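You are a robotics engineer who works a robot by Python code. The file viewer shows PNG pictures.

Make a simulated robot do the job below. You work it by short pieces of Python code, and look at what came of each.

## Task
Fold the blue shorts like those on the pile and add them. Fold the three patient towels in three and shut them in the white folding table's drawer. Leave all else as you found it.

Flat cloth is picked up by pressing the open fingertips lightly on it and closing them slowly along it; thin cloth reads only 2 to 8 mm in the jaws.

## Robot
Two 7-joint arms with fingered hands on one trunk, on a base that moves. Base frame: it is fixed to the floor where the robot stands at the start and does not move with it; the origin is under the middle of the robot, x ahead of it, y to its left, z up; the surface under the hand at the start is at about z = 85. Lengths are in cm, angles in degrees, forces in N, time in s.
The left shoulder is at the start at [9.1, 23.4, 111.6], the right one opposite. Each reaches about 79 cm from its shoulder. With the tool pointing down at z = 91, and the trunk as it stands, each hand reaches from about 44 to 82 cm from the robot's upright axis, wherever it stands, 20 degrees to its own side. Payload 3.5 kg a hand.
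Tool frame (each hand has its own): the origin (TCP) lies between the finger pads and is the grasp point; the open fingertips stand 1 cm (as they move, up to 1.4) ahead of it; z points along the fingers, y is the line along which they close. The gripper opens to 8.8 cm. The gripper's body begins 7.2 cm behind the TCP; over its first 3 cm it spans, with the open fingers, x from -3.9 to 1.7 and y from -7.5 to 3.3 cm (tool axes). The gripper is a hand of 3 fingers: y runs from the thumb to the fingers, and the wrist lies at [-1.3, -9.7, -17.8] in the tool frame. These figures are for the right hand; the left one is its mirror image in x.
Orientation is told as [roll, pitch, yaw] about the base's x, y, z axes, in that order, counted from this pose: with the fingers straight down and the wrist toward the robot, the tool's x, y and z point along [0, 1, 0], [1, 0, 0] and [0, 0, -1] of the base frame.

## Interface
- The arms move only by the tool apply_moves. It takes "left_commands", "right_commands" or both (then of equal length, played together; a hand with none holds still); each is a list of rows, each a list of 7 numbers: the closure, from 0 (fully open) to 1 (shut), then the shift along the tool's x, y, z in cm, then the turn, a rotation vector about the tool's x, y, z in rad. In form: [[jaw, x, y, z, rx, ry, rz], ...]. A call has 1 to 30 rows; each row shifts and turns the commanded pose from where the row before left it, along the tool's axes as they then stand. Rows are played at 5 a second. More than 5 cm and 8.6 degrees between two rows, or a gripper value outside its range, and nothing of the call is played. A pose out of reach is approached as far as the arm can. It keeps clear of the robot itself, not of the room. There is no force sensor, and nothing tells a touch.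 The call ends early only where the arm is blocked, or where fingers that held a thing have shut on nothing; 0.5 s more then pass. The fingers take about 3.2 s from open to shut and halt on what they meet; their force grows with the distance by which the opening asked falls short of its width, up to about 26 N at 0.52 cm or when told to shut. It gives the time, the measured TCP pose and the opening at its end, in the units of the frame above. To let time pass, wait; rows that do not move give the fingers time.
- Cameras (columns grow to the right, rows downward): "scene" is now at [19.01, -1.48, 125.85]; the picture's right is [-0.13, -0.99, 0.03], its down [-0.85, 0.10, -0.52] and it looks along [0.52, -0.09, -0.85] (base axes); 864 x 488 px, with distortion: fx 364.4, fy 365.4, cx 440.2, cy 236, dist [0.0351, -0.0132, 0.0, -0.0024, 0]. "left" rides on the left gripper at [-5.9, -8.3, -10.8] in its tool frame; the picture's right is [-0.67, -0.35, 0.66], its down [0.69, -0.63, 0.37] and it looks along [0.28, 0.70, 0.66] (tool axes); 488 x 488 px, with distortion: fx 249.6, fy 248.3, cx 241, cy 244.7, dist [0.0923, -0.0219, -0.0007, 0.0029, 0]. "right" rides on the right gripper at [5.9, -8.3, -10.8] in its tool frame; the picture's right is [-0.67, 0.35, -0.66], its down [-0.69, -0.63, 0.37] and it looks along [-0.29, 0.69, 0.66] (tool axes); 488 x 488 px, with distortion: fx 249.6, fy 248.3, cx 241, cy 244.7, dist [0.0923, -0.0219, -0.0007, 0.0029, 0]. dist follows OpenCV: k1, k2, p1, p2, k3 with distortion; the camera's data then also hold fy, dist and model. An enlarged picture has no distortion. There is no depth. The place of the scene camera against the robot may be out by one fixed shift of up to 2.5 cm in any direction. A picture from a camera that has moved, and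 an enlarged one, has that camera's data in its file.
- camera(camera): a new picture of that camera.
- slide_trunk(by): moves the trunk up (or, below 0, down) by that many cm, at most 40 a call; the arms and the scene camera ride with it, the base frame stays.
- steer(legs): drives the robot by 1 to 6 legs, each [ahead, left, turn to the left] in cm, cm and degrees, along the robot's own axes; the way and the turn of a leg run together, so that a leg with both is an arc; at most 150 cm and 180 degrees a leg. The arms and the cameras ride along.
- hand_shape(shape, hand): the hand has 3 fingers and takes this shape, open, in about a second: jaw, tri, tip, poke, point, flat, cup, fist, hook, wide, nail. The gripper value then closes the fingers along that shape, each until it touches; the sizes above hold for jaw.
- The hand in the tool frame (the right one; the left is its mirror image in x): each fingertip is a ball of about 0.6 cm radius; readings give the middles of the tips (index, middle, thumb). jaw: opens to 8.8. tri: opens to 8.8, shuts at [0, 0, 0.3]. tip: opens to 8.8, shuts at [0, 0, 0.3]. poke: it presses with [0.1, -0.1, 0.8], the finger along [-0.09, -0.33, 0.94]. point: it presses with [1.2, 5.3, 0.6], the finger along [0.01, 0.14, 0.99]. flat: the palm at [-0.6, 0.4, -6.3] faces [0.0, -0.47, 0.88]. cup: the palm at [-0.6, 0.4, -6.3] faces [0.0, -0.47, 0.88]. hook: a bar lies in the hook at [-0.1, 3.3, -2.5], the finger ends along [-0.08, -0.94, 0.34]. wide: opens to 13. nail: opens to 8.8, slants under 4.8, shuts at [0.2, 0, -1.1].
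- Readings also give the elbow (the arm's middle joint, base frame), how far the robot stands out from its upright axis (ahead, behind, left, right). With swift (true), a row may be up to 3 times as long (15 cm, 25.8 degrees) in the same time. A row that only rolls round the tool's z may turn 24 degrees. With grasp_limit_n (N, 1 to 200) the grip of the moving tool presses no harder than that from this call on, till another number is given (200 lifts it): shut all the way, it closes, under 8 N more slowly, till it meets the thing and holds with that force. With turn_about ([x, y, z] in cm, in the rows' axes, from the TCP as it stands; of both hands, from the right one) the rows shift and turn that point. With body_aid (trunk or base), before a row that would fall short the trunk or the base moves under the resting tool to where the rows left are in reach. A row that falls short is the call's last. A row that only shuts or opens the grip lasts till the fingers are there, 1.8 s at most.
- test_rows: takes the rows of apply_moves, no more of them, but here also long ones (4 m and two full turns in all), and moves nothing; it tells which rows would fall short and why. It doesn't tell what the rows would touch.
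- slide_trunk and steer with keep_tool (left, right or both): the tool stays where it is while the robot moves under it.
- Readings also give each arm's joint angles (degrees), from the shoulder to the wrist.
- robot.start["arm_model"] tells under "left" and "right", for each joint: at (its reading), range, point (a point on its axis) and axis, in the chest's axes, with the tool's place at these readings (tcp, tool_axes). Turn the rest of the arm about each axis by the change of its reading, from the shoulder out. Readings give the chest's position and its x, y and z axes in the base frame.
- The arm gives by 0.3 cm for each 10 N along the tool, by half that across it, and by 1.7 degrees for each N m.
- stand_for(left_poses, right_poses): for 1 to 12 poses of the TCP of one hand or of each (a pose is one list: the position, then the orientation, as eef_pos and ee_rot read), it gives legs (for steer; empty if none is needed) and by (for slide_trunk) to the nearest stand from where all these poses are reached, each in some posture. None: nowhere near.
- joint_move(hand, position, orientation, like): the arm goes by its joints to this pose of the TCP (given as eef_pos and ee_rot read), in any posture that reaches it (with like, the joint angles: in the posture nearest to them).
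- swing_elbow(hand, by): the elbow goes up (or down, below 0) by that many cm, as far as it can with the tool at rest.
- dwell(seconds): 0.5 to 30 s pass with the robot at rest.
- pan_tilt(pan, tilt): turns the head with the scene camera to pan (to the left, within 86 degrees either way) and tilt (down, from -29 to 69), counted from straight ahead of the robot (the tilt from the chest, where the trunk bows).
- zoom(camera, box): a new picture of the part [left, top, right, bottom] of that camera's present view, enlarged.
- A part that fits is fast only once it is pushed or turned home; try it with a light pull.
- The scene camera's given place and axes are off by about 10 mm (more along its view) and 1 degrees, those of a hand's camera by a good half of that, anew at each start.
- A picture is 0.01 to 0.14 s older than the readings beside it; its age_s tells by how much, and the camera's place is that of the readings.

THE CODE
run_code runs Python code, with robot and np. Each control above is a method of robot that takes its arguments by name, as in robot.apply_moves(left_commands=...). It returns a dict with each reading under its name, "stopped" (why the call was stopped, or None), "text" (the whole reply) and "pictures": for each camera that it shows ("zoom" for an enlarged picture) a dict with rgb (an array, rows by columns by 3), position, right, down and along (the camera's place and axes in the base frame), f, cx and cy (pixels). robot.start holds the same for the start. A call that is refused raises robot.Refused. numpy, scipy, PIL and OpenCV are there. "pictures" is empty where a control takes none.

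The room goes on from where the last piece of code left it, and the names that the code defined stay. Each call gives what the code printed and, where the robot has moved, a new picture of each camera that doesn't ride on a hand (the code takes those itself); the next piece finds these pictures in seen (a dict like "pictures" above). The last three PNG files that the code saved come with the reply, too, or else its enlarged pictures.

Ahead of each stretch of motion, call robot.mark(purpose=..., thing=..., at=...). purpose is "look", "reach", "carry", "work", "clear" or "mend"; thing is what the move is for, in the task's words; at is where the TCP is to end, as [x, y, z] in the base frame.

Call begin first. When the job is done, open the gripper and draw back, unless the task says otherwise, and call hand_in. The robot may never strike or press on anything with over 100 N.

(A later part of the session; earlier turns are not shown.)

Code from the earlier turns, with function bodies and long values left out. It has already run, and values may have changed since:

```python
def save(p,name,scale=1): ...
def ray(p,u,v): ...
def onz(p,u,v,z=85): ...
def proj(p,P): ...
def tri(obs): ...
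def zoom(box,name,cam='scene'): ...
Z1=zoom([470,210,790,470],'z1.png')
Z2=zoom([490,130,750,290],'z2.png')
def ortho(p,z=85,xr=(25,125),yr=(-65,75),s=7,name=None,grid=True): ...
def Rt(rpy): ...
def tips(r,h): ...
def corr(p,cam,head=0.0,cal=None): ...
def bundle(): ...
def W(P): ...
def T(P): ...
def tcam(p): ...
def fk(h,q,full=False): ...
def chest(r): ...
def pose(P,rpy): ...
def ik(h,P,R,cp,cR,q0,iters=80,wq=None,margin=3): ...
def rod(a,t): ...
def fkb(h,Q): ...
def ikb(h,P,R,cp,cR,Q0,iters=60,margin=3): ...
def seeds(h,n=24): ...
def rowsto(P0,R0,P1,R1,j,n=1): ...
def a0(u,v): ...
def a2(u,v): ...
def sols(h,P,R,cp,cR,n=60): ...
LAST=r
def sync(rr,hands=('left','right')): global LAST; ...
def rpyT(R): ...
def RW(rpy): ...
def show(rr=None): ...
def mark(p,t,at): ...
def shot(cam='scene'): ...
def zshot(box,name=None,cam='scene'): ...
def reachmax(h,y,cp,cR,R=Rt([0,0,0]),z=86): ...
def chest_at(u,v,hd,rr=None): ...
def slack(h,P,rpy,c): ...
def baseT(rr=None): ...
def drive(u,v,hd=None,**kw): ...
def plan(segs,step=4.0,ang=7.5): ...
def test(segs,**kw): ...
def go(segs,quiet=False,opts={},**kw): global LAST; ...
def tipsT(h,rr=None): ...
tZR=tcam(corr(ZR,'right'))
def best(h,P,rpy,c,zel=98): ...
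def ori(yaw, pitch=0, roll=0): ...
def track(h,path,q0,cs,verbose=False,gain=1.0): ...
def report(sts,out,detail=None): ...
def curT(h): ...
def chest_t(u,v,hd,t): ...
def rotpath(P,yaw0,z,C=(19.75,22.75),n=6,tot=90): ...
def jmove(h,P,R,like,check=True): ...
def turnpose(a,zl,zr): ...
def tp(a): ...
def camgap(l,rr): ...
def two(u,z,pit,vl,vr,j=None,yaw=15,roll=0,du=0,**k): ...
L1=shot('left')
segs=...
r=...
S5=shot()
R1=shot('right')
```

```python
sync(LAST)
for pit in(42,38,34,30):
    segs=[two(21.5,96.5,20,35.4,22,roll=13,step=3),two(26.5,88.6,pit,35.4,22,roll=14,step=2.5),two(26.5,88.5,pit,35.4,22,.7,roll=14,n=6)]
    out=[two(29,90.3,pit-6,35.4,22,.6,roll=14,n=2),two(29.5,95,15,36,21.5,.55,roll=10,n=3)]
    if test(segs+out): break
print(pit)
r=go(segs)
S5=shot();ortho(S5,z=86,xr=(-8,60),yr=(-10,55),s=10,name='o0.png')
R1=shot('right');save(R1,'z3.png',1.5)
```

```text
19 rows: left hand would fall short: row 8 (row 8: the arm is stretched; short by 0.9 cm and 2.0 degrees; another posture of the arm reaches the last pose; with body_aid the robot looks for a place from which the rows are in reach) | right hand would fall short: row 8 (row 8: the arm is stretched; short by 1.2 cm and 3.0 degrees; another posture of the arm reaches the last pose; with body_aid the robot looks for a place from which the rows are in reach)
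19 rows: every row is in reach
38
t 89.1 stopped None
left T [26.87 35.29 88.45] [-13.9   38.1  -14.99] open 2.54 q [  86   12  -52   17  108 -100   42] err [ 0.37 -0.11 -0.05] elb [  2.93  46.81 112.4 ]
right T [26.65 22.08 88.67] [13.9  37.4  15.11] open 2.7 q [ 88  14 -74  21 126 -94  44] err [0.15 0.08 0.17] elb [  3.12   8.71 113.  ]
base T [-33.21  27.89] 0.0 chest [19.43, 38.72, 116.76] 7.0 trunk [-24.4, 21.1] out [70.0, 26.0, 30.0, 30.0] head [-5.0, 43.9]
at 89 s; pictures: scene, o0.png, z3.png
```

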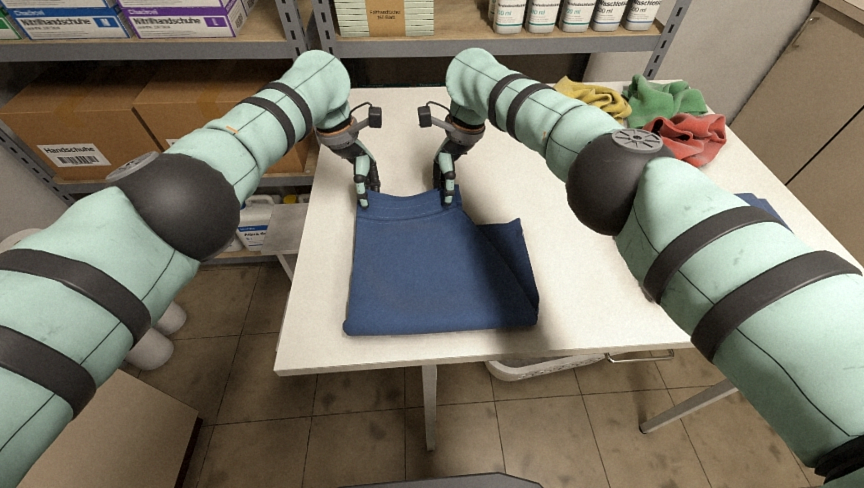

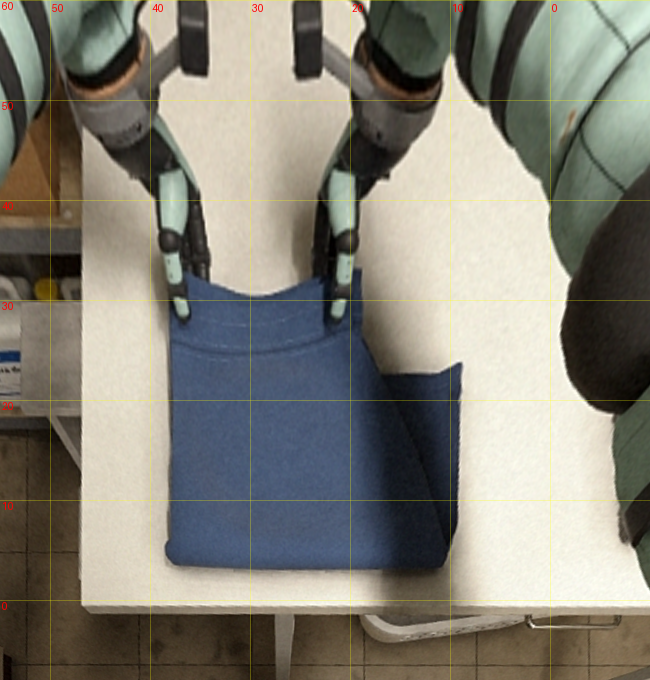

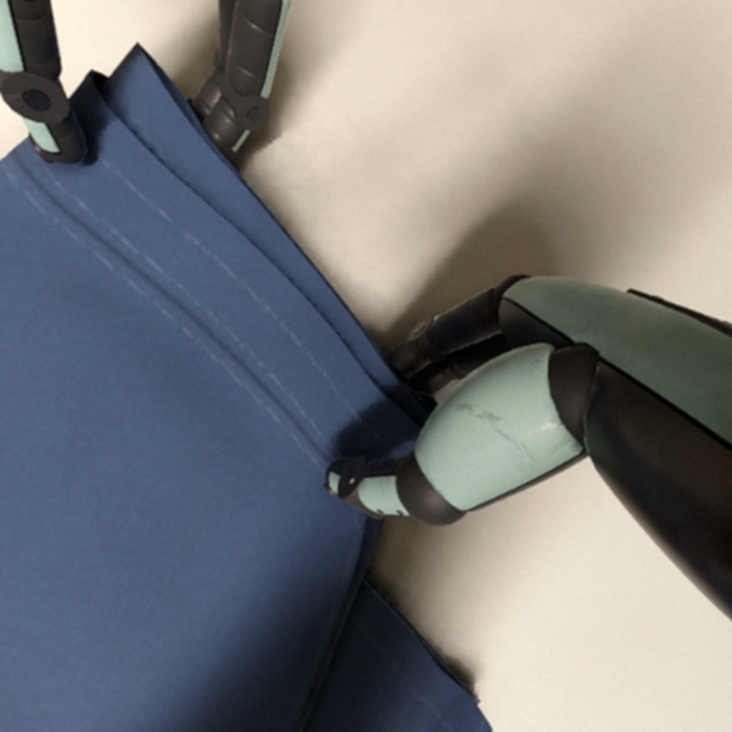

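```python
mark('clear','blue shorts',[29,21.5,95])
segs=[two(29.2,89.3,30,35.4,22,.55,roll=14,n=2),two(29.0,94,12,35.6,21.5,.55,roll=8,n=3)]
if test(segs): r=go(segs,quiet=True)
sync(LAST)
mark('reach','folded blue shorts',[17,18,86.7])
segs=[two(17.5,90.5,0,34.3,19,.55,yaw=15,roll=0),two(17.5,86.7,0,34.3,19,.55,yaw=15,n=3)]
print(camgap(segs[1]['l'],segs[1]['r']))
if test(segs+[two(10.5,86.7,0,34.3,19,.55,step=2)]): r=go(segs)
S5=shot();ortho(S5,z=86.2,xr=(-8,60),yr=(-10,55),s=10,name='o0.png')
```

```text
5 rows: every row is in reach
7.9812625658609235
11 rows: every row is in reach
t 92.6 stopped None
left T [17.49 34.31 86.84] [  0.2   -0.2  -14.99] open 3.78 q [ 62  42 -65 108  59 -86  90] err [-0.01  0.01  0.14] elb [ -2.12  64.81 105.7 ]
right T [17.48 18.99 86.88] [ 0.3  -0.2  15.31] open 3.91 q [ 82  51 -90 110  58 -68 100] err [-0.02 -0.01  0.18] elb [ -0.17 -10.37 115.2 ]
base T [-33.21  27.89] 0.0 chest [19.24, 38.78, 116.77] 6.9 trunk [-24.4, 21.1] out [56.0, 26.0, 43.0, 45.0] head [-5.0, 43.9]
at 93 s; pictures: scene, o0.png
```

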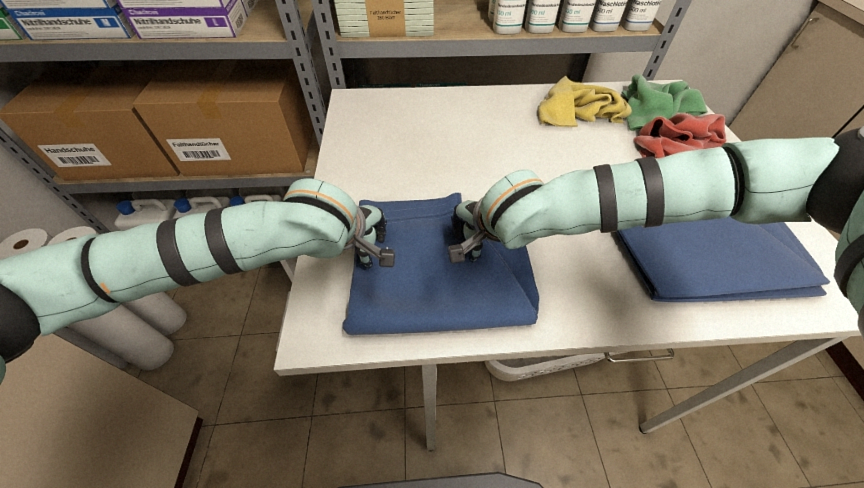

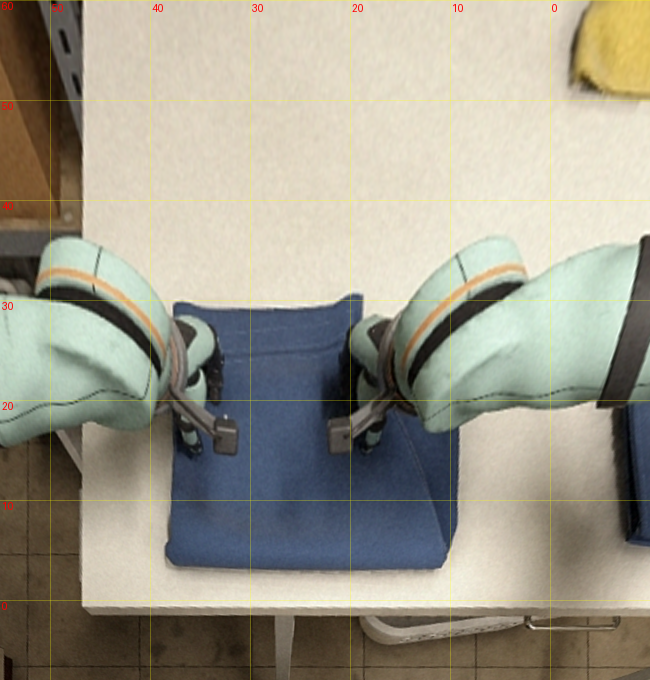

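```python
mark('work','slide the folded blue shorts to the edge',[9.8,19,86.6])
segs=[two(17.5,86.6,0,34.3,19,.55),two(9.8,86.6,0,34.3,19,.55,step=1.5)]
up=[two(9.8,89.5,-3,34.3,19,.5,n=2),two(14,95,-25,36,15,.3,yaw=10,n=3)]
if test(segs+up):
    r=go(segs,quiet=True)
    mark('reach','fold of the blue shorts',[-5,13,94])
    r=go(up,quiet=True)
    r=drive(-52,24);show()
S5=shot();ortho(S5,z=86.2,xr=(-8,60),yr=(-45,55),s=10,name='o0.png')
Zs=zshot([330,180,530,292],'z1.png')
```

```text
13 rows: every row is in reach
t 98.2 stopped None
left T [-5.   32.09 94.96] [  0.2  -25.2  -10.49] open 5.92 q [  56   49  -64  132   36 -101  111] err [0. 0. 0.] elb [-23.76  64.82 105.2 ]
right T [-4.96 10.95 94.93] [  0.2  -25.2   10.31] open 6.04 q [ 76  64 -88 136  32 -88 126] err [0. 0. 0.] elb [-23.56 -20.41 116.  ]
base T [-52.05  23.94] -0.1 chest [-0.07, 40.58, 116.84] 6.9 trunk [-24.5, 21.0] out [52.0, 26.0, 47.0, 52.0] head [-5.0, 43.9]
at 98 s; pictures: scene, o0.png, z1.png
```

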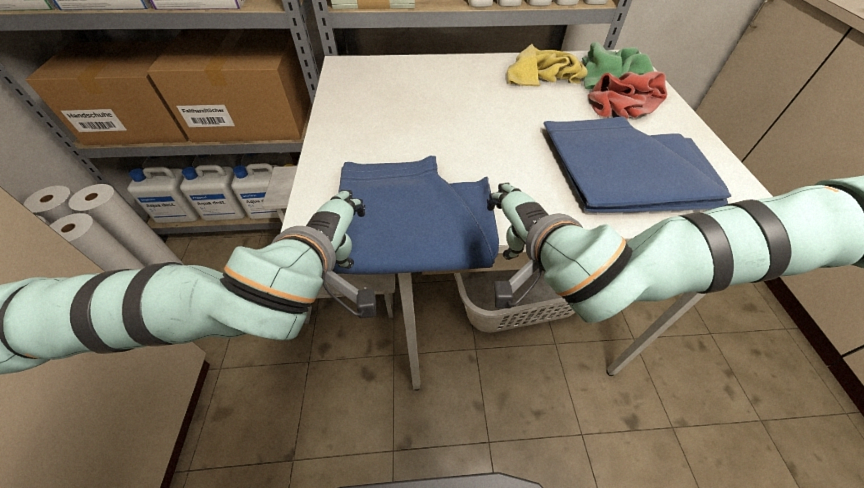

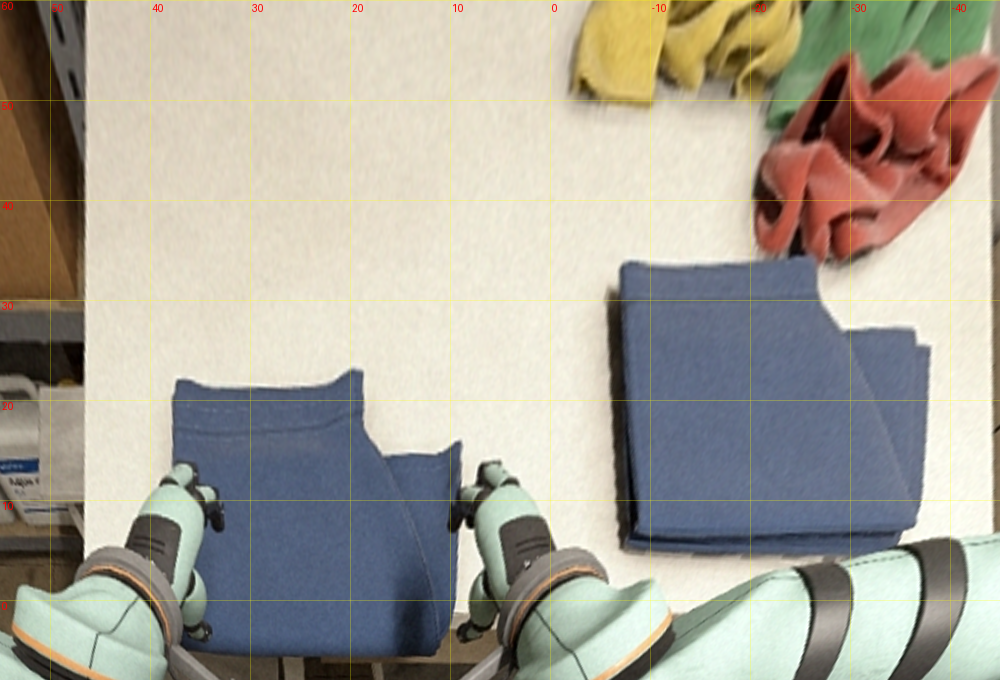

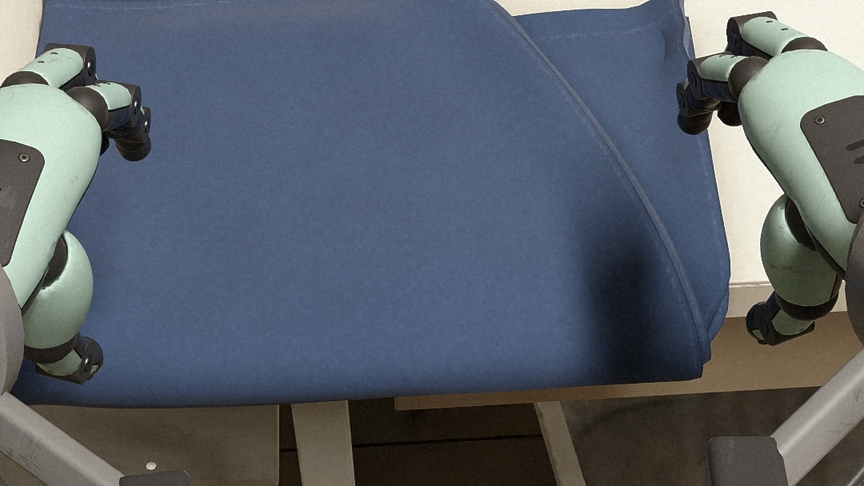

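```python
segs=[two(-7.5,90.5,-48,34.5,14,.25,yaw=10),two(-7,87,-55,34.8,14.2,.25,yaw=10,n=2),two(-1.8,85.7,-55,34.5,14.5,.25,yaw=10,n=3)]
mark('reach','fold of the blue shorts',[-1.8,14.5,85.7])
if test(segs):
    r=go(segs)
    L1=zshot([120,150,400,430],'z1.png','left');R1=zshot([90,150,370,430],'z2.png','right')
```

```text
9 rows: every row is in reach
t 100.5 stopped None
left T [-1.78 34.52 85.7 ] [ -0.4  -55.2   -9.69] open 6.45 q [ 44  46 -82 109 -30 -86 136] err [0.02 0.02 0.  ] elb [-28.16  64.84  99.4 ]
right T [-1.77 14.56 85.68] [ -0.3  -54.9   10.41] open 6.48 q [  59   44  -99  109  -17 -100  149] err [ 0.03  0.06 -0.02] elb [-23.25 -14.56 103.4 ]
base T [-52.04  23.95] -0.1 chest [0.02, 40.61, 116.85] 6.9 trunk [-24.5, 21.0] out [54.0, 26.0, 47.0, 46.0] head [-5.0, 43.9]
at 100 s; pictures: scene, z1.png, z2.png
```

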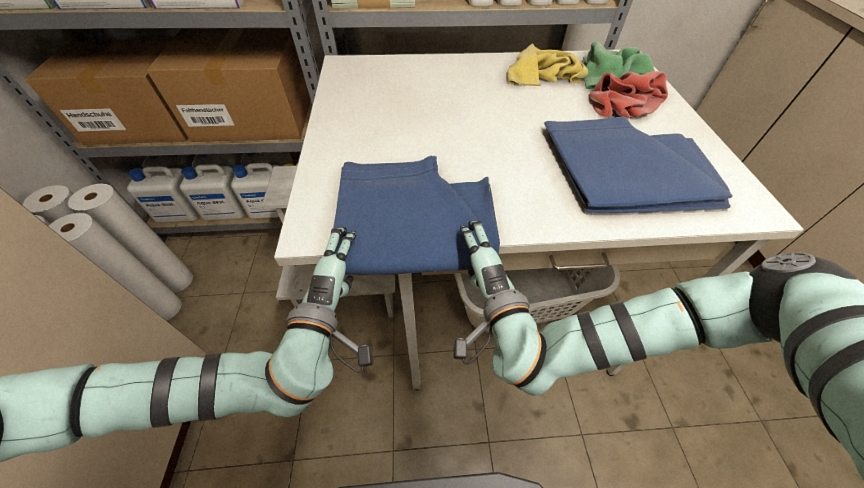

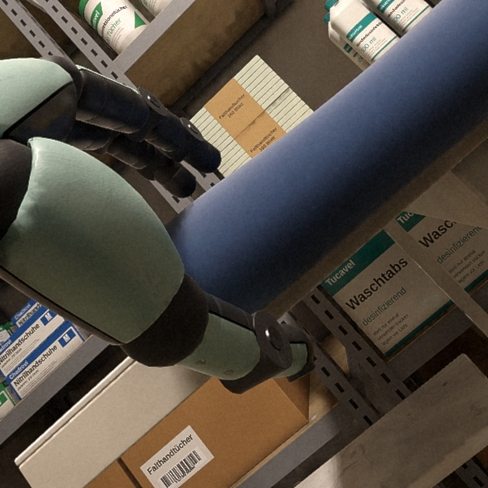

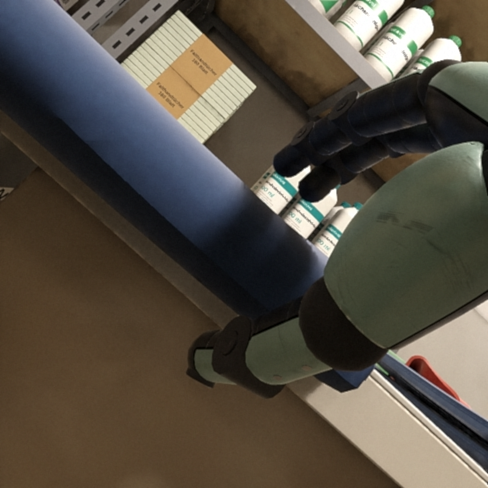

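```python
r=go([two(-1.8,85.8,-55,34.5,14.5,1.0,yaw=10,n=12),two(-1.8,85.8,-55,34.5,14.5,1.0,yaw=10,n=2)])
segs=[two(-1.2,90,-55,34.5,14.5,yaw=10,n=2),two(2,100,-52,34.5,14.5,yaw=10,step=3),two(8,114,-48,34.5,14.5,yaw=10,step=3)]
if min(r['left_opening'],r['right_opening'])>0.3 and test(segs):
    mark('carry','folded blue shorts to the pile',[9,-31.3,88.8])
    r=go(segs)
R1=shot('right');save(R1,'z3.png',1.5)
```

```text
t 105.5 stopped None
left T [-1.77 34.55 85.97] [ -0.5  -55.5   -9.59] open 0.96 q [ 44  46 -82 110 -30 -86 136] err [0.03 0.05 0.17] elb [-28.09  64.97  99.4 ]
right T [-1.74 14.59 85.91] [ -0.3  -55.1   10.51] open 0.84 q [  59   44  -99  109  -16 -100  149] err [0.06 0.09 0.11] elb [-23.12 -14.63 103.4 ]
base T [-52.04  23.95] -0.1 chest [-0.09, 40.64, 116.77] 6.9 trunk [-24.5, 21.0] out [52.0, 26.0, 47.0, 46.0] head [-5.0, 43.9]
12 rows: every row is in reach
t 109.2 stopped None
left T [  8.06  34.54 113.98] [ -0.5  -48.1   -9.79] open 0.47 q [ 78  60 -62 119  29 -78 106] err [ 0.06  0.04 -0.02] elb [-21.54  66.12 117.1 ]
right T [  8.07  14.58 113.98] [  0.1  -48.2    9.81] open 0.71 q [ 95  61 -82 118  29 -78 121] err [ 0.07  0.08 -0.02] elb [-21.12 -16.74 123.5 ]
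base T [-52.04  23.95] -0.1 chest [0.11, 40.57, 116.85] 6.9 trunk [-24.5, 21.0] out [62.0, 26.0, 48.0, 47.0] head [-5.0, 43.9]
at 109 s; pictures: scene, z3.png
```

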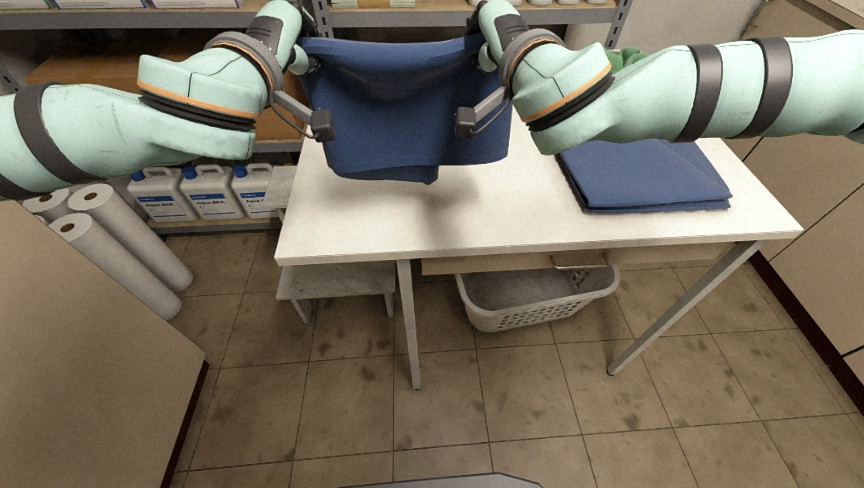

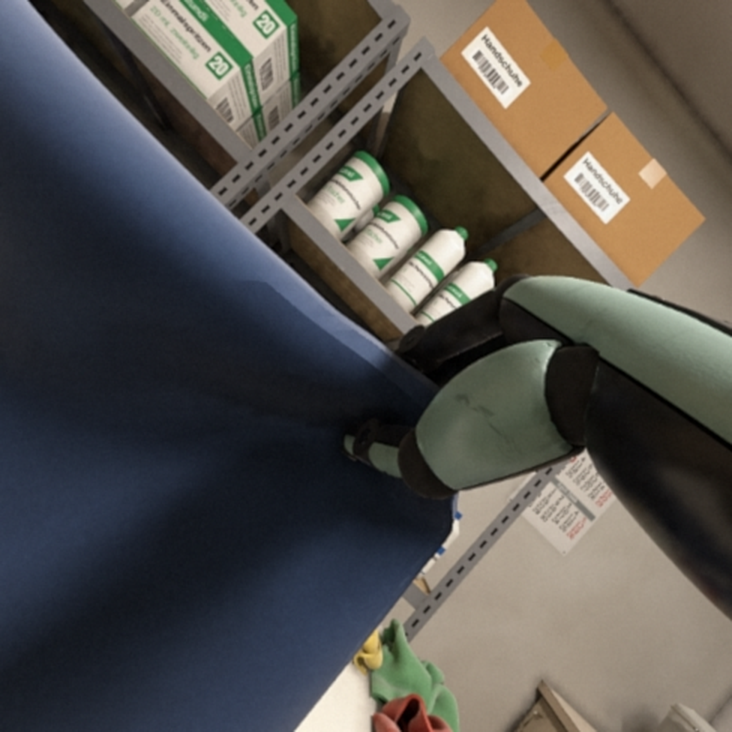

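```python
S5=shot()
for u in(10,12,14):
    o,d=ray(S5,400,182);o2,d2=ray(S5,470,163);print(u,o+d*(u-o[0])/d[0],o2+d2*(u-o2[0])/d2[0])
r=drive(-44,-21.6);show()
S5=shot();ortho(S5,z=87.2,xr=(-8,60),yr=(-55,20),s=10,name='o0.png')
```

```text
10 [10.   25.84 91.12] [10.   13.77 94.75]
12 [12.   25.95 89.29] [12.   13.38 93.06]
14 [14.   26.06 87.45] [14.   12.98 91.38]
t 114.1 stopped None
left T [ 16.1  -10.76 114.04] [ -0.2  -48.1   -9.99] open 0.47 q [ 79  60 -62 119  29 -78 106] err [0. 0. 0.] elb [-13.36  20.64 117.2 ]
right T [ 16.06 -30.68 114.01] [ -0.4  -48.1   10.21] open 0.71 q [ 95  61 -82 118  29 -78 121] err [0. 0. 0.] elb [-13.03 -62.25 123.6 ]
base T [-43.69 -21.41] 0.1 chest [-5.37, -5.03, 116.85] 6.9 trunk [-24.5, 21.0] out [62.0, 26.0, 49.0, 47.0] head [-5.0, 43.9]
at 114 s; pictures: scene, o0.png
```

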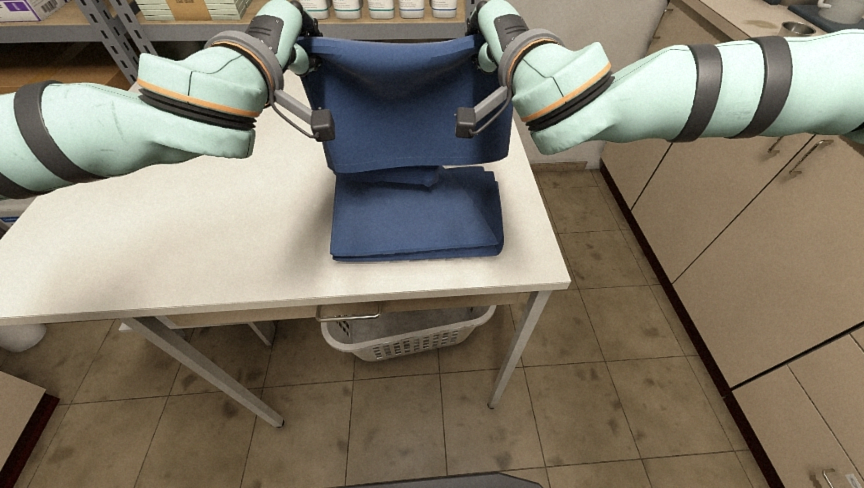

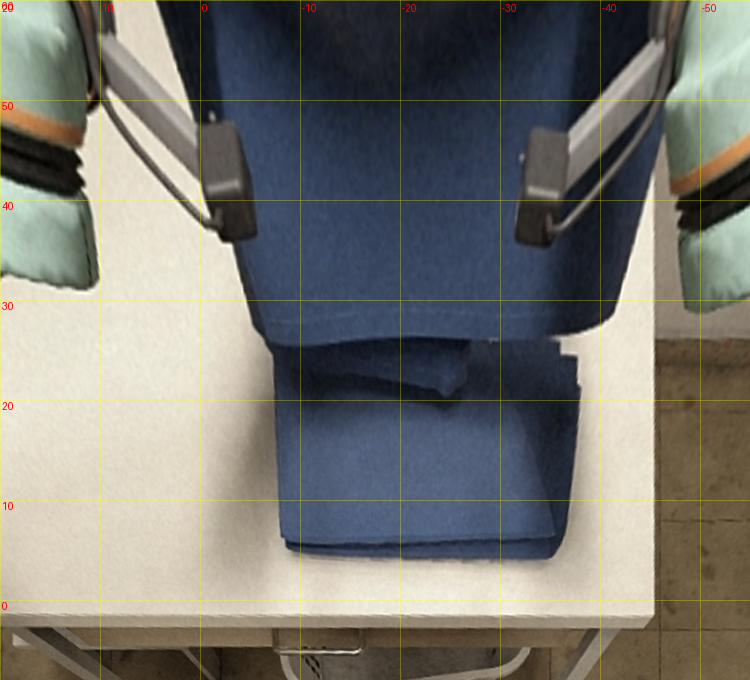

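```python
VL,VR=-11.2,-31.2
segs=[two(31,113,-50,VL,VR,yaw=10,step=3),two(31,111.3,-50,VL,VR,yaw=10,n=2),two(28.5,107.6,-52,VL,VR,yaw=10,step=2),two(25,104.3,-54,VL,VR,yaw=10,step=2),two(18.5,101.2,-56,VL,VR,yaw=10,step=2)]
rest=[two(12.5,96,-58,VL,VR,yaw=10,step=2),two(9.3,90.5,-58,VL,VR,yaw=10,step=2),two(9.1,89,-58,VL,VR,yaw=10),two(4,90,-58,VL,VR,.7,yaw=10)]
if test(segs+rest):
    r=go(segs)
    S5=shot();Zs=zshot([280,100,560,280],'z1.png')
    R1=shot('right');save(R1,'z3.png',1.5)
```

```text
28 rows: every row is in reach
t 121.6 stopped None
left T [ 18.61 -11.35 101.24] [  0.3  -55.7   -9.99] open 0.47 q [ 58  47 -62 106 -10 -67 112] err [ 0.11 -0.15  0.04] elb [-15.03  18.56 105.5 ]
right T [ 18.55 -31.42 101.14] [ -0.   -55.9    9.91] open 0.5 q [ 72  51 -81 106  -6 -75 130] err [ 0.05 -0.22 -0.06] elb [-12.6  -61.28 111.7 ]
base T [-43.69 -21.38] 0.1 chest [-5.41, -5.23, 116.94] 6.9 trunk [-24.5, 21.0] out [65.0, 26.0, 47.0, 46.0] head [-5.0, 43.9]
at 122 s; pictures: scene, z1.png, z3.png
```

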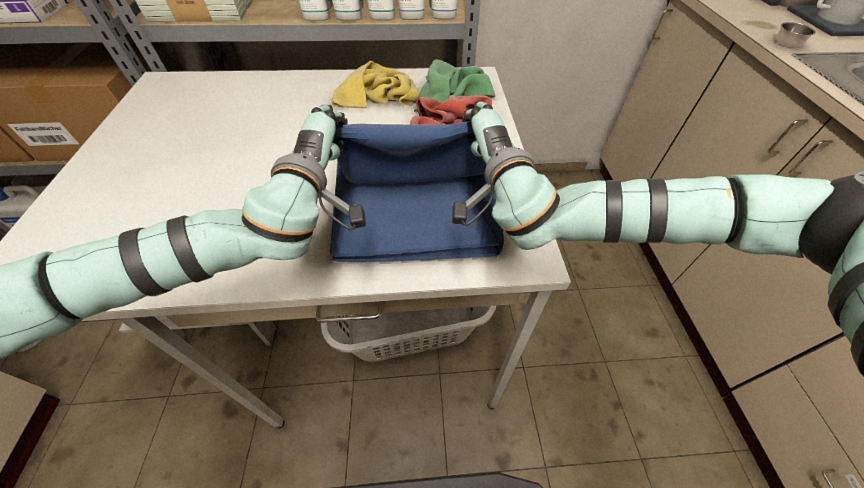

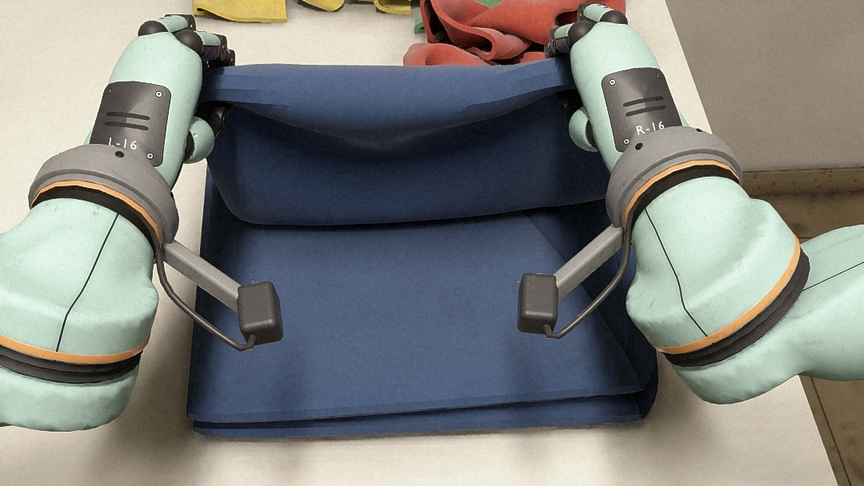

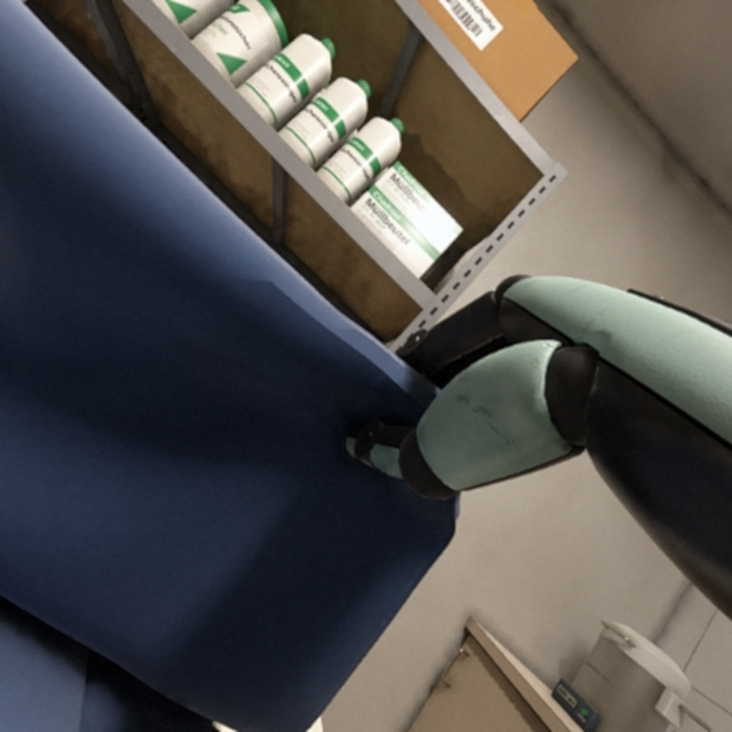

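```python
r=go(rest[:3])
S5=shot();Zs=zshot([280,100,560,280],'z1.png')
ortho(S5,z=88.2,xr=(-8,50),yr=(-55,10),s=12,name='o0.png')
```

```text
t 124.0 stopped None
left T [  9.09 -11.33  89.3 ] [  0.8  -58.3  -10.49] open 0.47 q [ 40  44 -70 108 -34 -76 126] err [-0.01 -0.13  0.3 ] elb [-21.25  19.07  98.  ]
right T [  9.02 -31.33  89.28] [ -0.1  -58.4   10.11] open 0.5 q [ 54  46 -87 108 -24 -90 141] err [-0.08 -0.13  0.28] elb [-16.74 -61.4  102.7 ]
base T [-43.69 -21.38] 0.1 chest [-5.72, -5.13, 116.93] 6.7 trunk [-24.5, 21.0] out [55.0, 26.0, 47.0, 47.0] head [-5.0, 43.9]
at 124 s; pictures: scene, z1.png, o0.png
```

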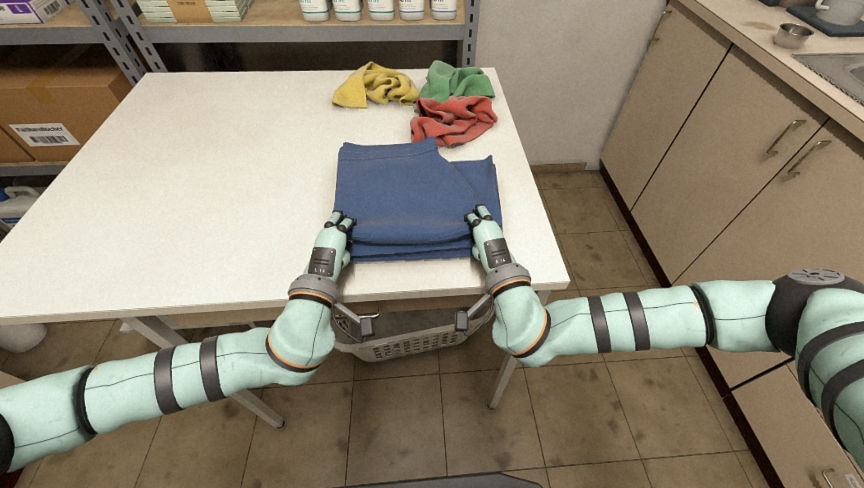

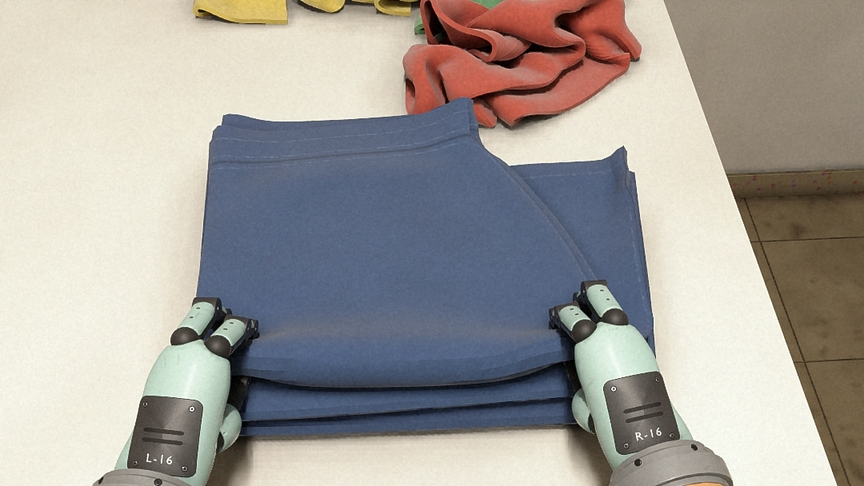

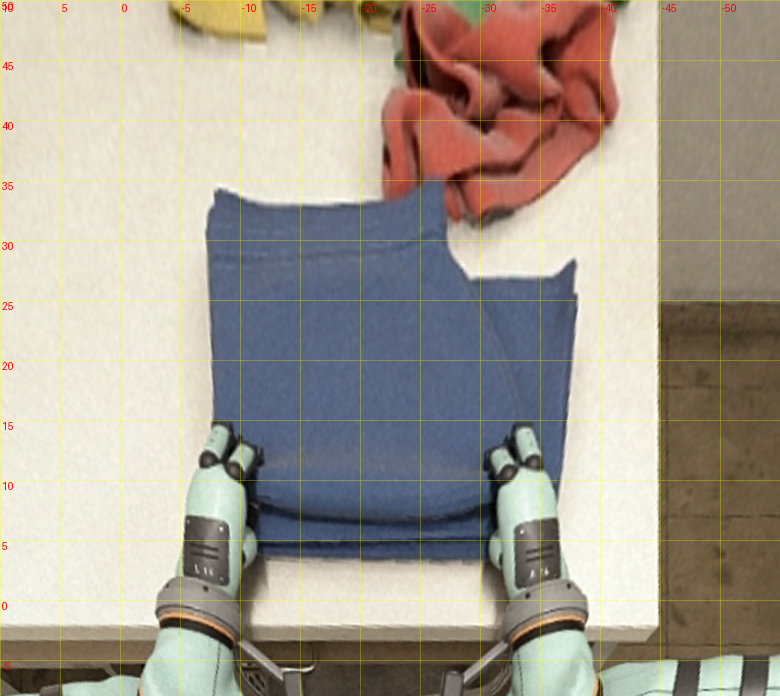

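```python
mark('clear','folded blue shorts',[4,VR,95])
segs=[two(8.6,89.8,-56,VL,VR,1,yaw=10,n=1),two(8.6,90.5,-54,VL,VR,.75,yaw=10,n=5),two(4.2,90.8,-54,VL,VR,.7,yaw=10,n=4),two(5,97,-40,VL,VR,.6,yaw=10,n=3)]
if test(segs): r=go(segs)
S5=shot();Zs=zshot([280,100,560,280],'z1.png')
ortho(S5,z=88.2,xr=(-8,50),yr=(-55,10),s=12,name='o0.png')
```

```text
13 rows: every row is in reach
t 127.8 stopped None
left T [  5.14 -11.29  96.92] [  0.3  -39.9  -10.09] open 3.56 q [ 45  50 -58 133  11 -90 104] err [ 0.14 -0.09 -0.08] elb [-19.58  21.15 101.8 ]
right T [  5.08 -31.38  96.97] [ -0.1  -39.9   10.21] open 3.32 q [ 61  55 -75 133  15 -95 121] err [ 0.08 -0.18 -0.03] elb [-15.97 -64.3  108.4 ]
base T [-43.69 -21.38] 0.1 chest [-5.49, -5.2, 116.84] 6.9 trunk [-24.5, 21.0] out [52.0, 26.0, 49.0, 49.0] head [-5.0, 43.9]
at 128 s; pictures: scene, z1.png, o0.png
```

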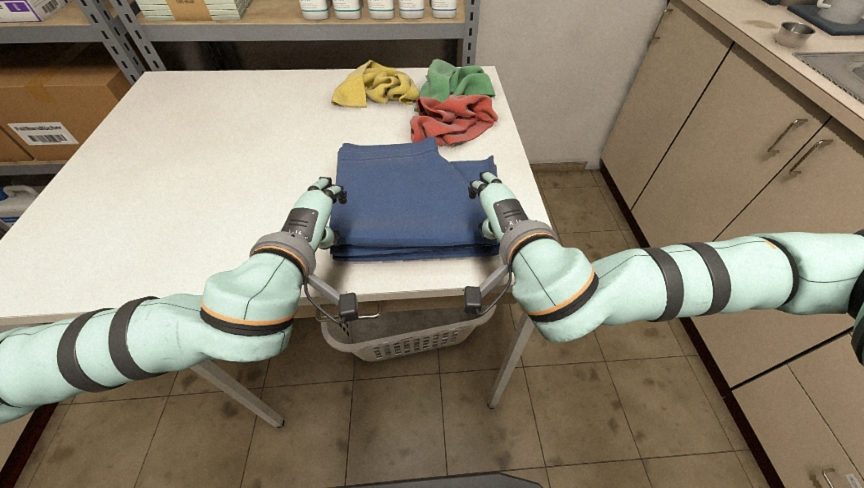

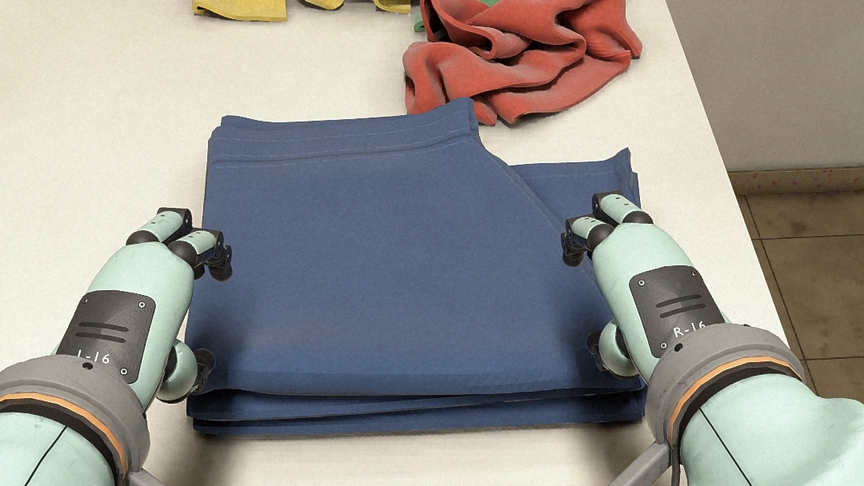

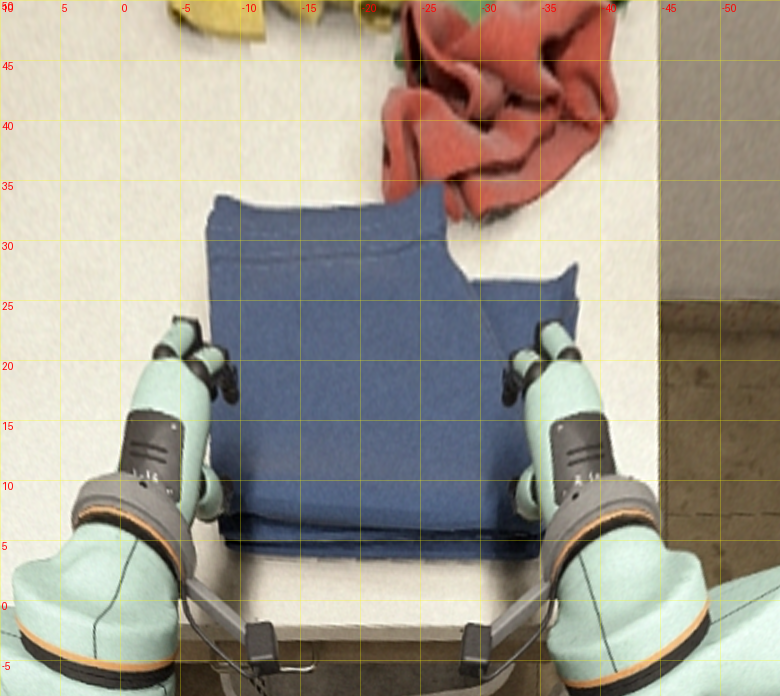

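```python
Ty=zshot([320,50,430,115],'z1.png');Tg=zshot([405,50,515,112],'z2.png');Tr=zshot([400,85,510,155],'z3.png')
```

```text
at 128 s; pictures: z1.png, z2.png, z3.png
```

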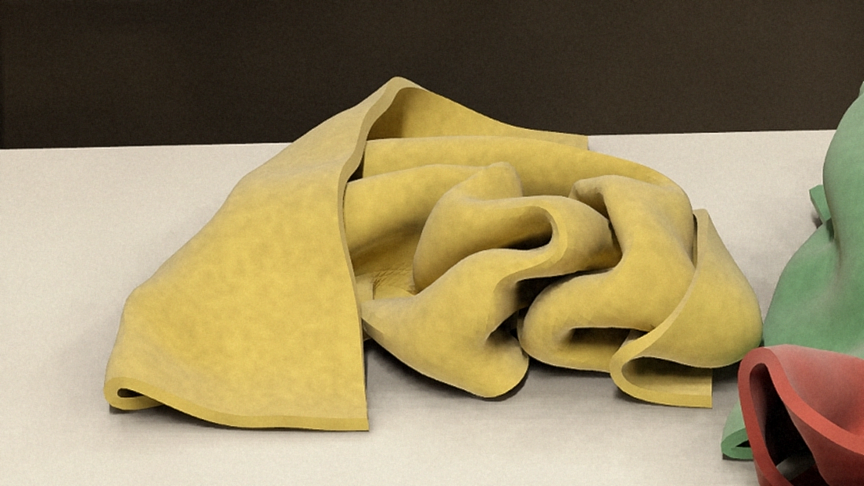

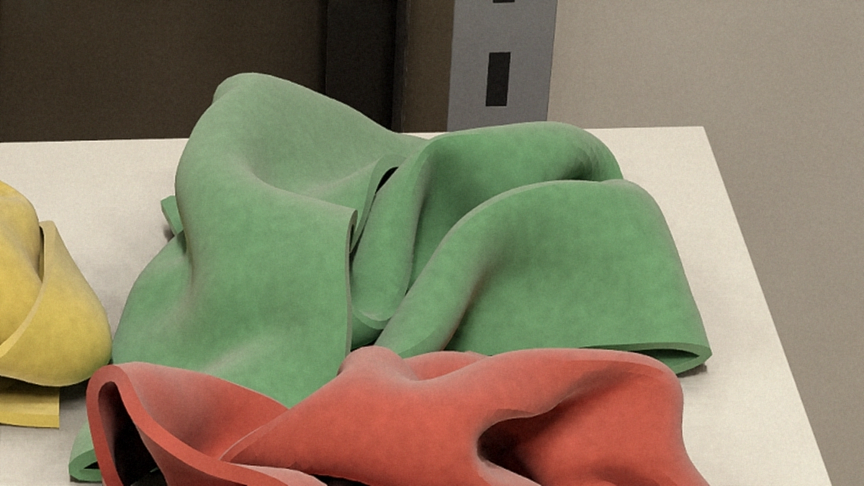

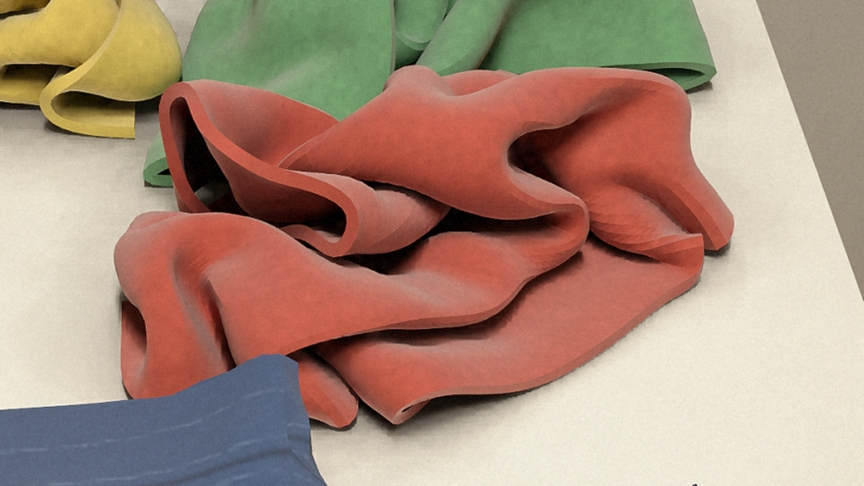

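```python
tZ2=tcam(corr(Z2,'scene'));tZ1=tcam(corr(Z1,'scene'))
print('Y C1',tri([(Ty,368,422),(tZ2,216,202),(tZR,380,245)]))
print('Y left fold',tri([(Ty,106,392),(tZ2,106,174)]))
print('Y ridge',tri([(Ty,398,77),(tZ2,251,67)]))
print('Y C2',onz(Ty,588,137,85.45),'Y C3',tri([(Ty,711,400),(tZ2,377,222)]))
print('G loop L',tri([(Tr,146,172),(tZ2,383,247)]),'G loop R',tri([(Tg,710,352),(tZ2,705,255)]),'G tip',tri([(Tg,162,200),(tZ2,429,145)]),'G edge top',tri([(Tg,354,210),(tZ2,545,167)]))
print('R loop top',tri([(Tr,182,84),(tZ2,430,214)]),'R a',tri([(Tr,702,236),(tZ2,708,345)]),'R b',tri([(Tr,395,420),(tZ2,520,407)]))
```

```text
Y C1 (array([ 51.93, -11.56,  85.15]), [np.float64(0.11608708089315065), np.float64(0.18133441780647006), np.float64(0.07529640460687971)])
Y left fold (array([51.95, -3.45, 86.26]), [np.float64(0.07394071064872355), np.float64(0.0739407106487496)])
Y ridge (array([ 67.22, -12.45,  88.94]), [np.float64(0.036965899088716114), np.float64(0.036965899088712034)])
Y C2 [ 69.55 -18.78  85.45] Y C3 (array([ 52.29, -22.7 ,  85.45]), [np.float64(0.20636902502577545), np.float64(0.20636902502577453)])
G loop L (array([ 49.3 , -23.03,  85.55]), [np.float64(0.06929354821164055), np.float64(0.06929354821163604)]) G loop R (array([ 54.18, -43.66,  85.97]), [np.float64(0.17417213635683199), np.float64(0.1741721363568467)]) G tip (array([ 63.84, -26.62,  86.22]), [np.float64(0.019705293533559053), np.float64(0.019705293533559445)]) G edge top (array([ 54.  , -31.99,  90.94]), [np.float64(0.038328583198639174), np.float64(0.03832858319863833)])
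R loop top (array([ 45.48, -24.26,  91.  ]), [np.float64(0.050924516295972326), np.float64(0.05092451629595621)]) R a (array([ 42.84, -41.12,  86.63]), [np.float64(0.1038161282969349), np.float64(0.10381612829692187)]) R b (array([ 35.19, -30.27,  85.42]), [np.float64(0.0003089993072853293), np.float64(0.0003089993073066963)])
at 128 s; pictures: none, as the robot has not moved
```

```python
def curve3d(p,pts,q,poly):
    poly=np.array(poly,float);dense=np.vstack([np.linspace(a,b,30) for a,b in zip(poly[:-1],poly[1:])])
    out=[]
    for u,v in pts:
        res=[tri([(p,u,v),(q,a,b)]) for a,b in dense[::2]];k=int(np.argmin([x[1][0] for x in res]));out.append(np.r_[res[k][0],res[k][1][0]])
    return np.array(out)
for uv in[(368,422),(362,350),(354,280),(342,205),(365,135)]:
    o,d=ray(Ty,*uv);print(uv,[np.round(o+d*(z-o[2])/d[2],1) for z in(85.5,87,89)])
sts=[(u,v,hd,t) for t in(0,-6) for u in(-25,) for v,hd in((-28,0),(-20,0),(-12,0),(-4,-15),(-14,-15),(4,-25))]
cs=[chest_t(*s) for s in sts]
for yaw in(40,20):
    path=[([42,-8,97],ori(0,-20)),([52,-11,90],ori(yaw,-10)),([53.4,-10.3,86],ori(yaw,-5)),([45,-5,100],ori(yaw-30,-20)),([35,10,112],ori(-40,-30))]
    print(yaw);report(sts,track('left',path,[80,40,-55,80,70,-80,70],cs))
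```

```text
(368, 422) [array([ 51.1, -11.7,  85.5]), array([ 48.7, -12. ,  87. ]), array([ 45.4, -12.4,  89. ])]
(362, 350) [array([ 55.5, -11.3,  85.5]), array([ 52.9, -11.6,  87. ]), array([ 49.4, -12. ,  89. ])]
(354, 280) [array([ 59.9, -10.8,  85.5]), array([ 57.2, -11.1,  87. ]), array([ 53.6, -11.6,  89. ])]
(342, 205) [array([ 65. , -10.1,  85.5]), array([ 62.1, -10.5,  87. ]), array([ 58.3, -11. ,  89. ])]
(365, 135) [array([ 70. , -10.7,  85.5]), array([ 67. , -11.1,  87. ]), array([ 62.9, -11.5,  89. ])]
40
(-25, -28, 0, 0) 46/106 9/108 X X X
(-25, -20, 0, 0) 49/105 X X X 35/113
(-25, -12, 0, 0) 56/106 X X X X
(-25, -4, -15, 0) 48/106 X X X X
(-25, -14, -15, 0) 37/106 33/106 9/107 42/108 15/122
(-25, 4, -25, 0) 49/106 X X X X
(-25, -28, 0, -6) 39/102 43/102 27/102 49/104 24/106
(-25, -20, 0, -6) 42/102 22/104 X X X
(-25, -12, 0, -6) 49/102 X X X X
(-25, -4, -15, -6) 41/102 9/105 X X X
(-25, -14, -15, -6) 30/103 35/102 44/101 38/105 16/115
(-25, 4, -25, -6) 36/102 9/105 X X X
20
(-25, -28, 0, 0) 46/106 39/106 X 38/107 25/111
(-25, -20, 0, 0) 49/105 19/107 X X X
(-25, -12, 0, 0) 56/106 X X X 42/113
(-25, -4, -15, 0) 48/106 17/108 X X X
(-25, -14, -15, 0) 37/106 44/105 40/104 42/109 15/122
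(-25, 4, -25, 0) 49/106 13/108 X X X
(-25, -28, 0, -6) 39/102 46/101 45/100 50/103 24/106
(-25, -20, 0, -6) 42/102 48/102 32/101 51/103 36/106
(-25, -12, 0, -6) 49/102 23/104 X X X
(-25, -4, -15, -6) 41/102 46/102 36/101 44/104 27/113
(-25, -14, -15, -6) 30/103 37/101 58/99 36/104 14/116
(-25, 4, -25, -6) 36/102 38/102 37/101 42/104 21/116
at 128 s; pictures: none, as the robot has not moved
```

```python
print(curve3d(Ty,[(368,422),(364,370),(358,310),(348,250),(342,205),(365,135)],tZ2,[(216,205),(218,175),(221,140),(226,110),(238,88),(251,67)]))
mark('reach','corner of the yellow towel',[51,-12,92])
sync(LAST)
segs=[dict(l=([15,-8,106],ori(0,-22),.45),r=([8,-38,108],ori(10,-25),.45))]
if test(segs): r=go(segs,quiet=True)
r=robot.slide_trunk(by=-11);sync(r);show()
r=drive(-25.3,-21.5);show()
r=robot.pan_tilt(pan=0,tilt=22);sync(r)
S5=shot()
```

```text
[[ 51.44 -11.63  85.37   0.04]
 [ 53.6  -11.47  85.86   0.01]
 [ 56.   -11.27  86.64   0.03]
 [ 57.13 -11.1   88.09   0.01]
 [ 57.81 -11.05  89.28   0.02]
 [ 61.95 -11.63  89.51   0.02]]
4 rows: every row is in reach
t 131.0 stopped None
left T [14.9  -8.09 95.26] [ -0.2  -21.9   -0.29] open 4.74 q [  63   36  -23  122   60 -125   91] err [0. 0. 0.] elb [-9.21 13.85 90.  ]
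right T [  7.89 -38.09  97.13] [  0.2  -25.1    9.71] open 4.87 q [ 72  75 -40 141  67 -95 101] err [0. 0. 0.] elb [-15.12 -69.47 103.9 ]
base T [-43.69 -21.38] 0.1 chest [-1.18, -6.57, 105.02] 15.6 trunk [-13.5, 32.0] out [63.0, 26.0, 43.0, 55.0] head [-5.0, 43.9]
t 134.5 stopped stopped in leg 1: the robot was blocked (the scanner: something stands in an arm's way); the commanded pose is now the measured one
left T [19.6  -8.21 95.04] [ -0.1  -21.7   -0.29] open 4.74 q [  62   36  -23  122   60 -124   91] err [0. 0. 0.] elb [-4.68 13.76 90.  ]
right T [ 12.59 -38.24  96.96] [  0.2  -25.     9.71] open 4.87 q [ 71  75 -40 141  67 -95 101] err [0. 0. 0.] elb [-10.57 -69.66 103.9 ]
base T [-39.69 -21.1 ] -0.3 chest [3.24, -8.03, 105.0] 15.6 trunk [-13.5, 31.9] out [63.0, 26.0, 43.0, 55.0] head [-5.0, 43.9]
at 136 s; pictures: scene
```

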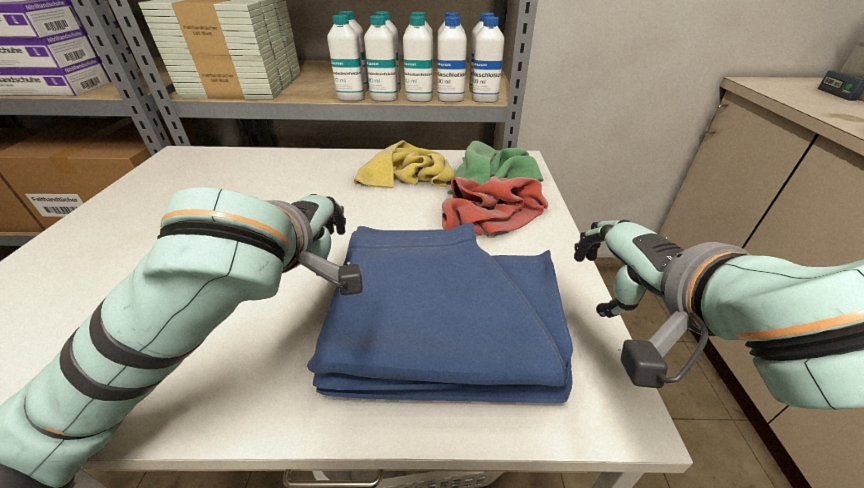

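```python
mark('mend','left elbow clear of the table',[19.6,-8.2,95])
r=robot.swing_elbow(hand='left',by=18);sync(r);show()
if min(r['left_elbow'][2],r['right_elbow'][2])>99:
    mark('reach','corner of the yellow towel',[51,-12,92])
    r=drive(-25.3,-21.5);show()
S5=shot()
```

```text
t 137.1 stopped None
left T [19.6  -8.22 95.02] [ -0.1  -21.9   -0.29] open 4.74 q [ 94  65 -67 124  66 -97 114] err [0. 0. 0.] elb [ -4.53  20.81 107.9 ]
right T [ 12.57 -38.24  96.95] [  0.2  -25.     9.71] open 4.87 q [ 71  75 -40 141  67 -95 101] err [0. 0. 0.] elb [-10.57 -69.66 103.9 ]
base T [-39.69 -21.1 ] -0.2 chest [3.2, -8.01, 105.04] 15.6 trunk [-13.5, 31.9] out [63.0, 26.0, 48.0, 55.0] head [0.0, 21.9]
t 139.1 stopped None
left T [34.01 -8.54 95.07] [ -0.1  -21.8   -0.39] open 4.74 q [ 94  65 -67 124  66 -97 114] err [0. 0. 0.] elb [  9.89  20.49 107.9 ]
right T [ 26.99 -38.57  97.  ] [  0.2  -25.     9.71] open 4.87 q [ 71  75 -40 141  67 -95 101] err [0. 0. 0.] elb [  3.84 -69.98 103.9 ]
base T [-24.85 -21.69] -0.1 chest [16.93, -12.54, 105.04] 15.6 trunk [-13.5, 31.9] out [63.0, 26.0, 49.0, 55.0] head [0.0, 21.9]
at 139 s; pictures: scene
```

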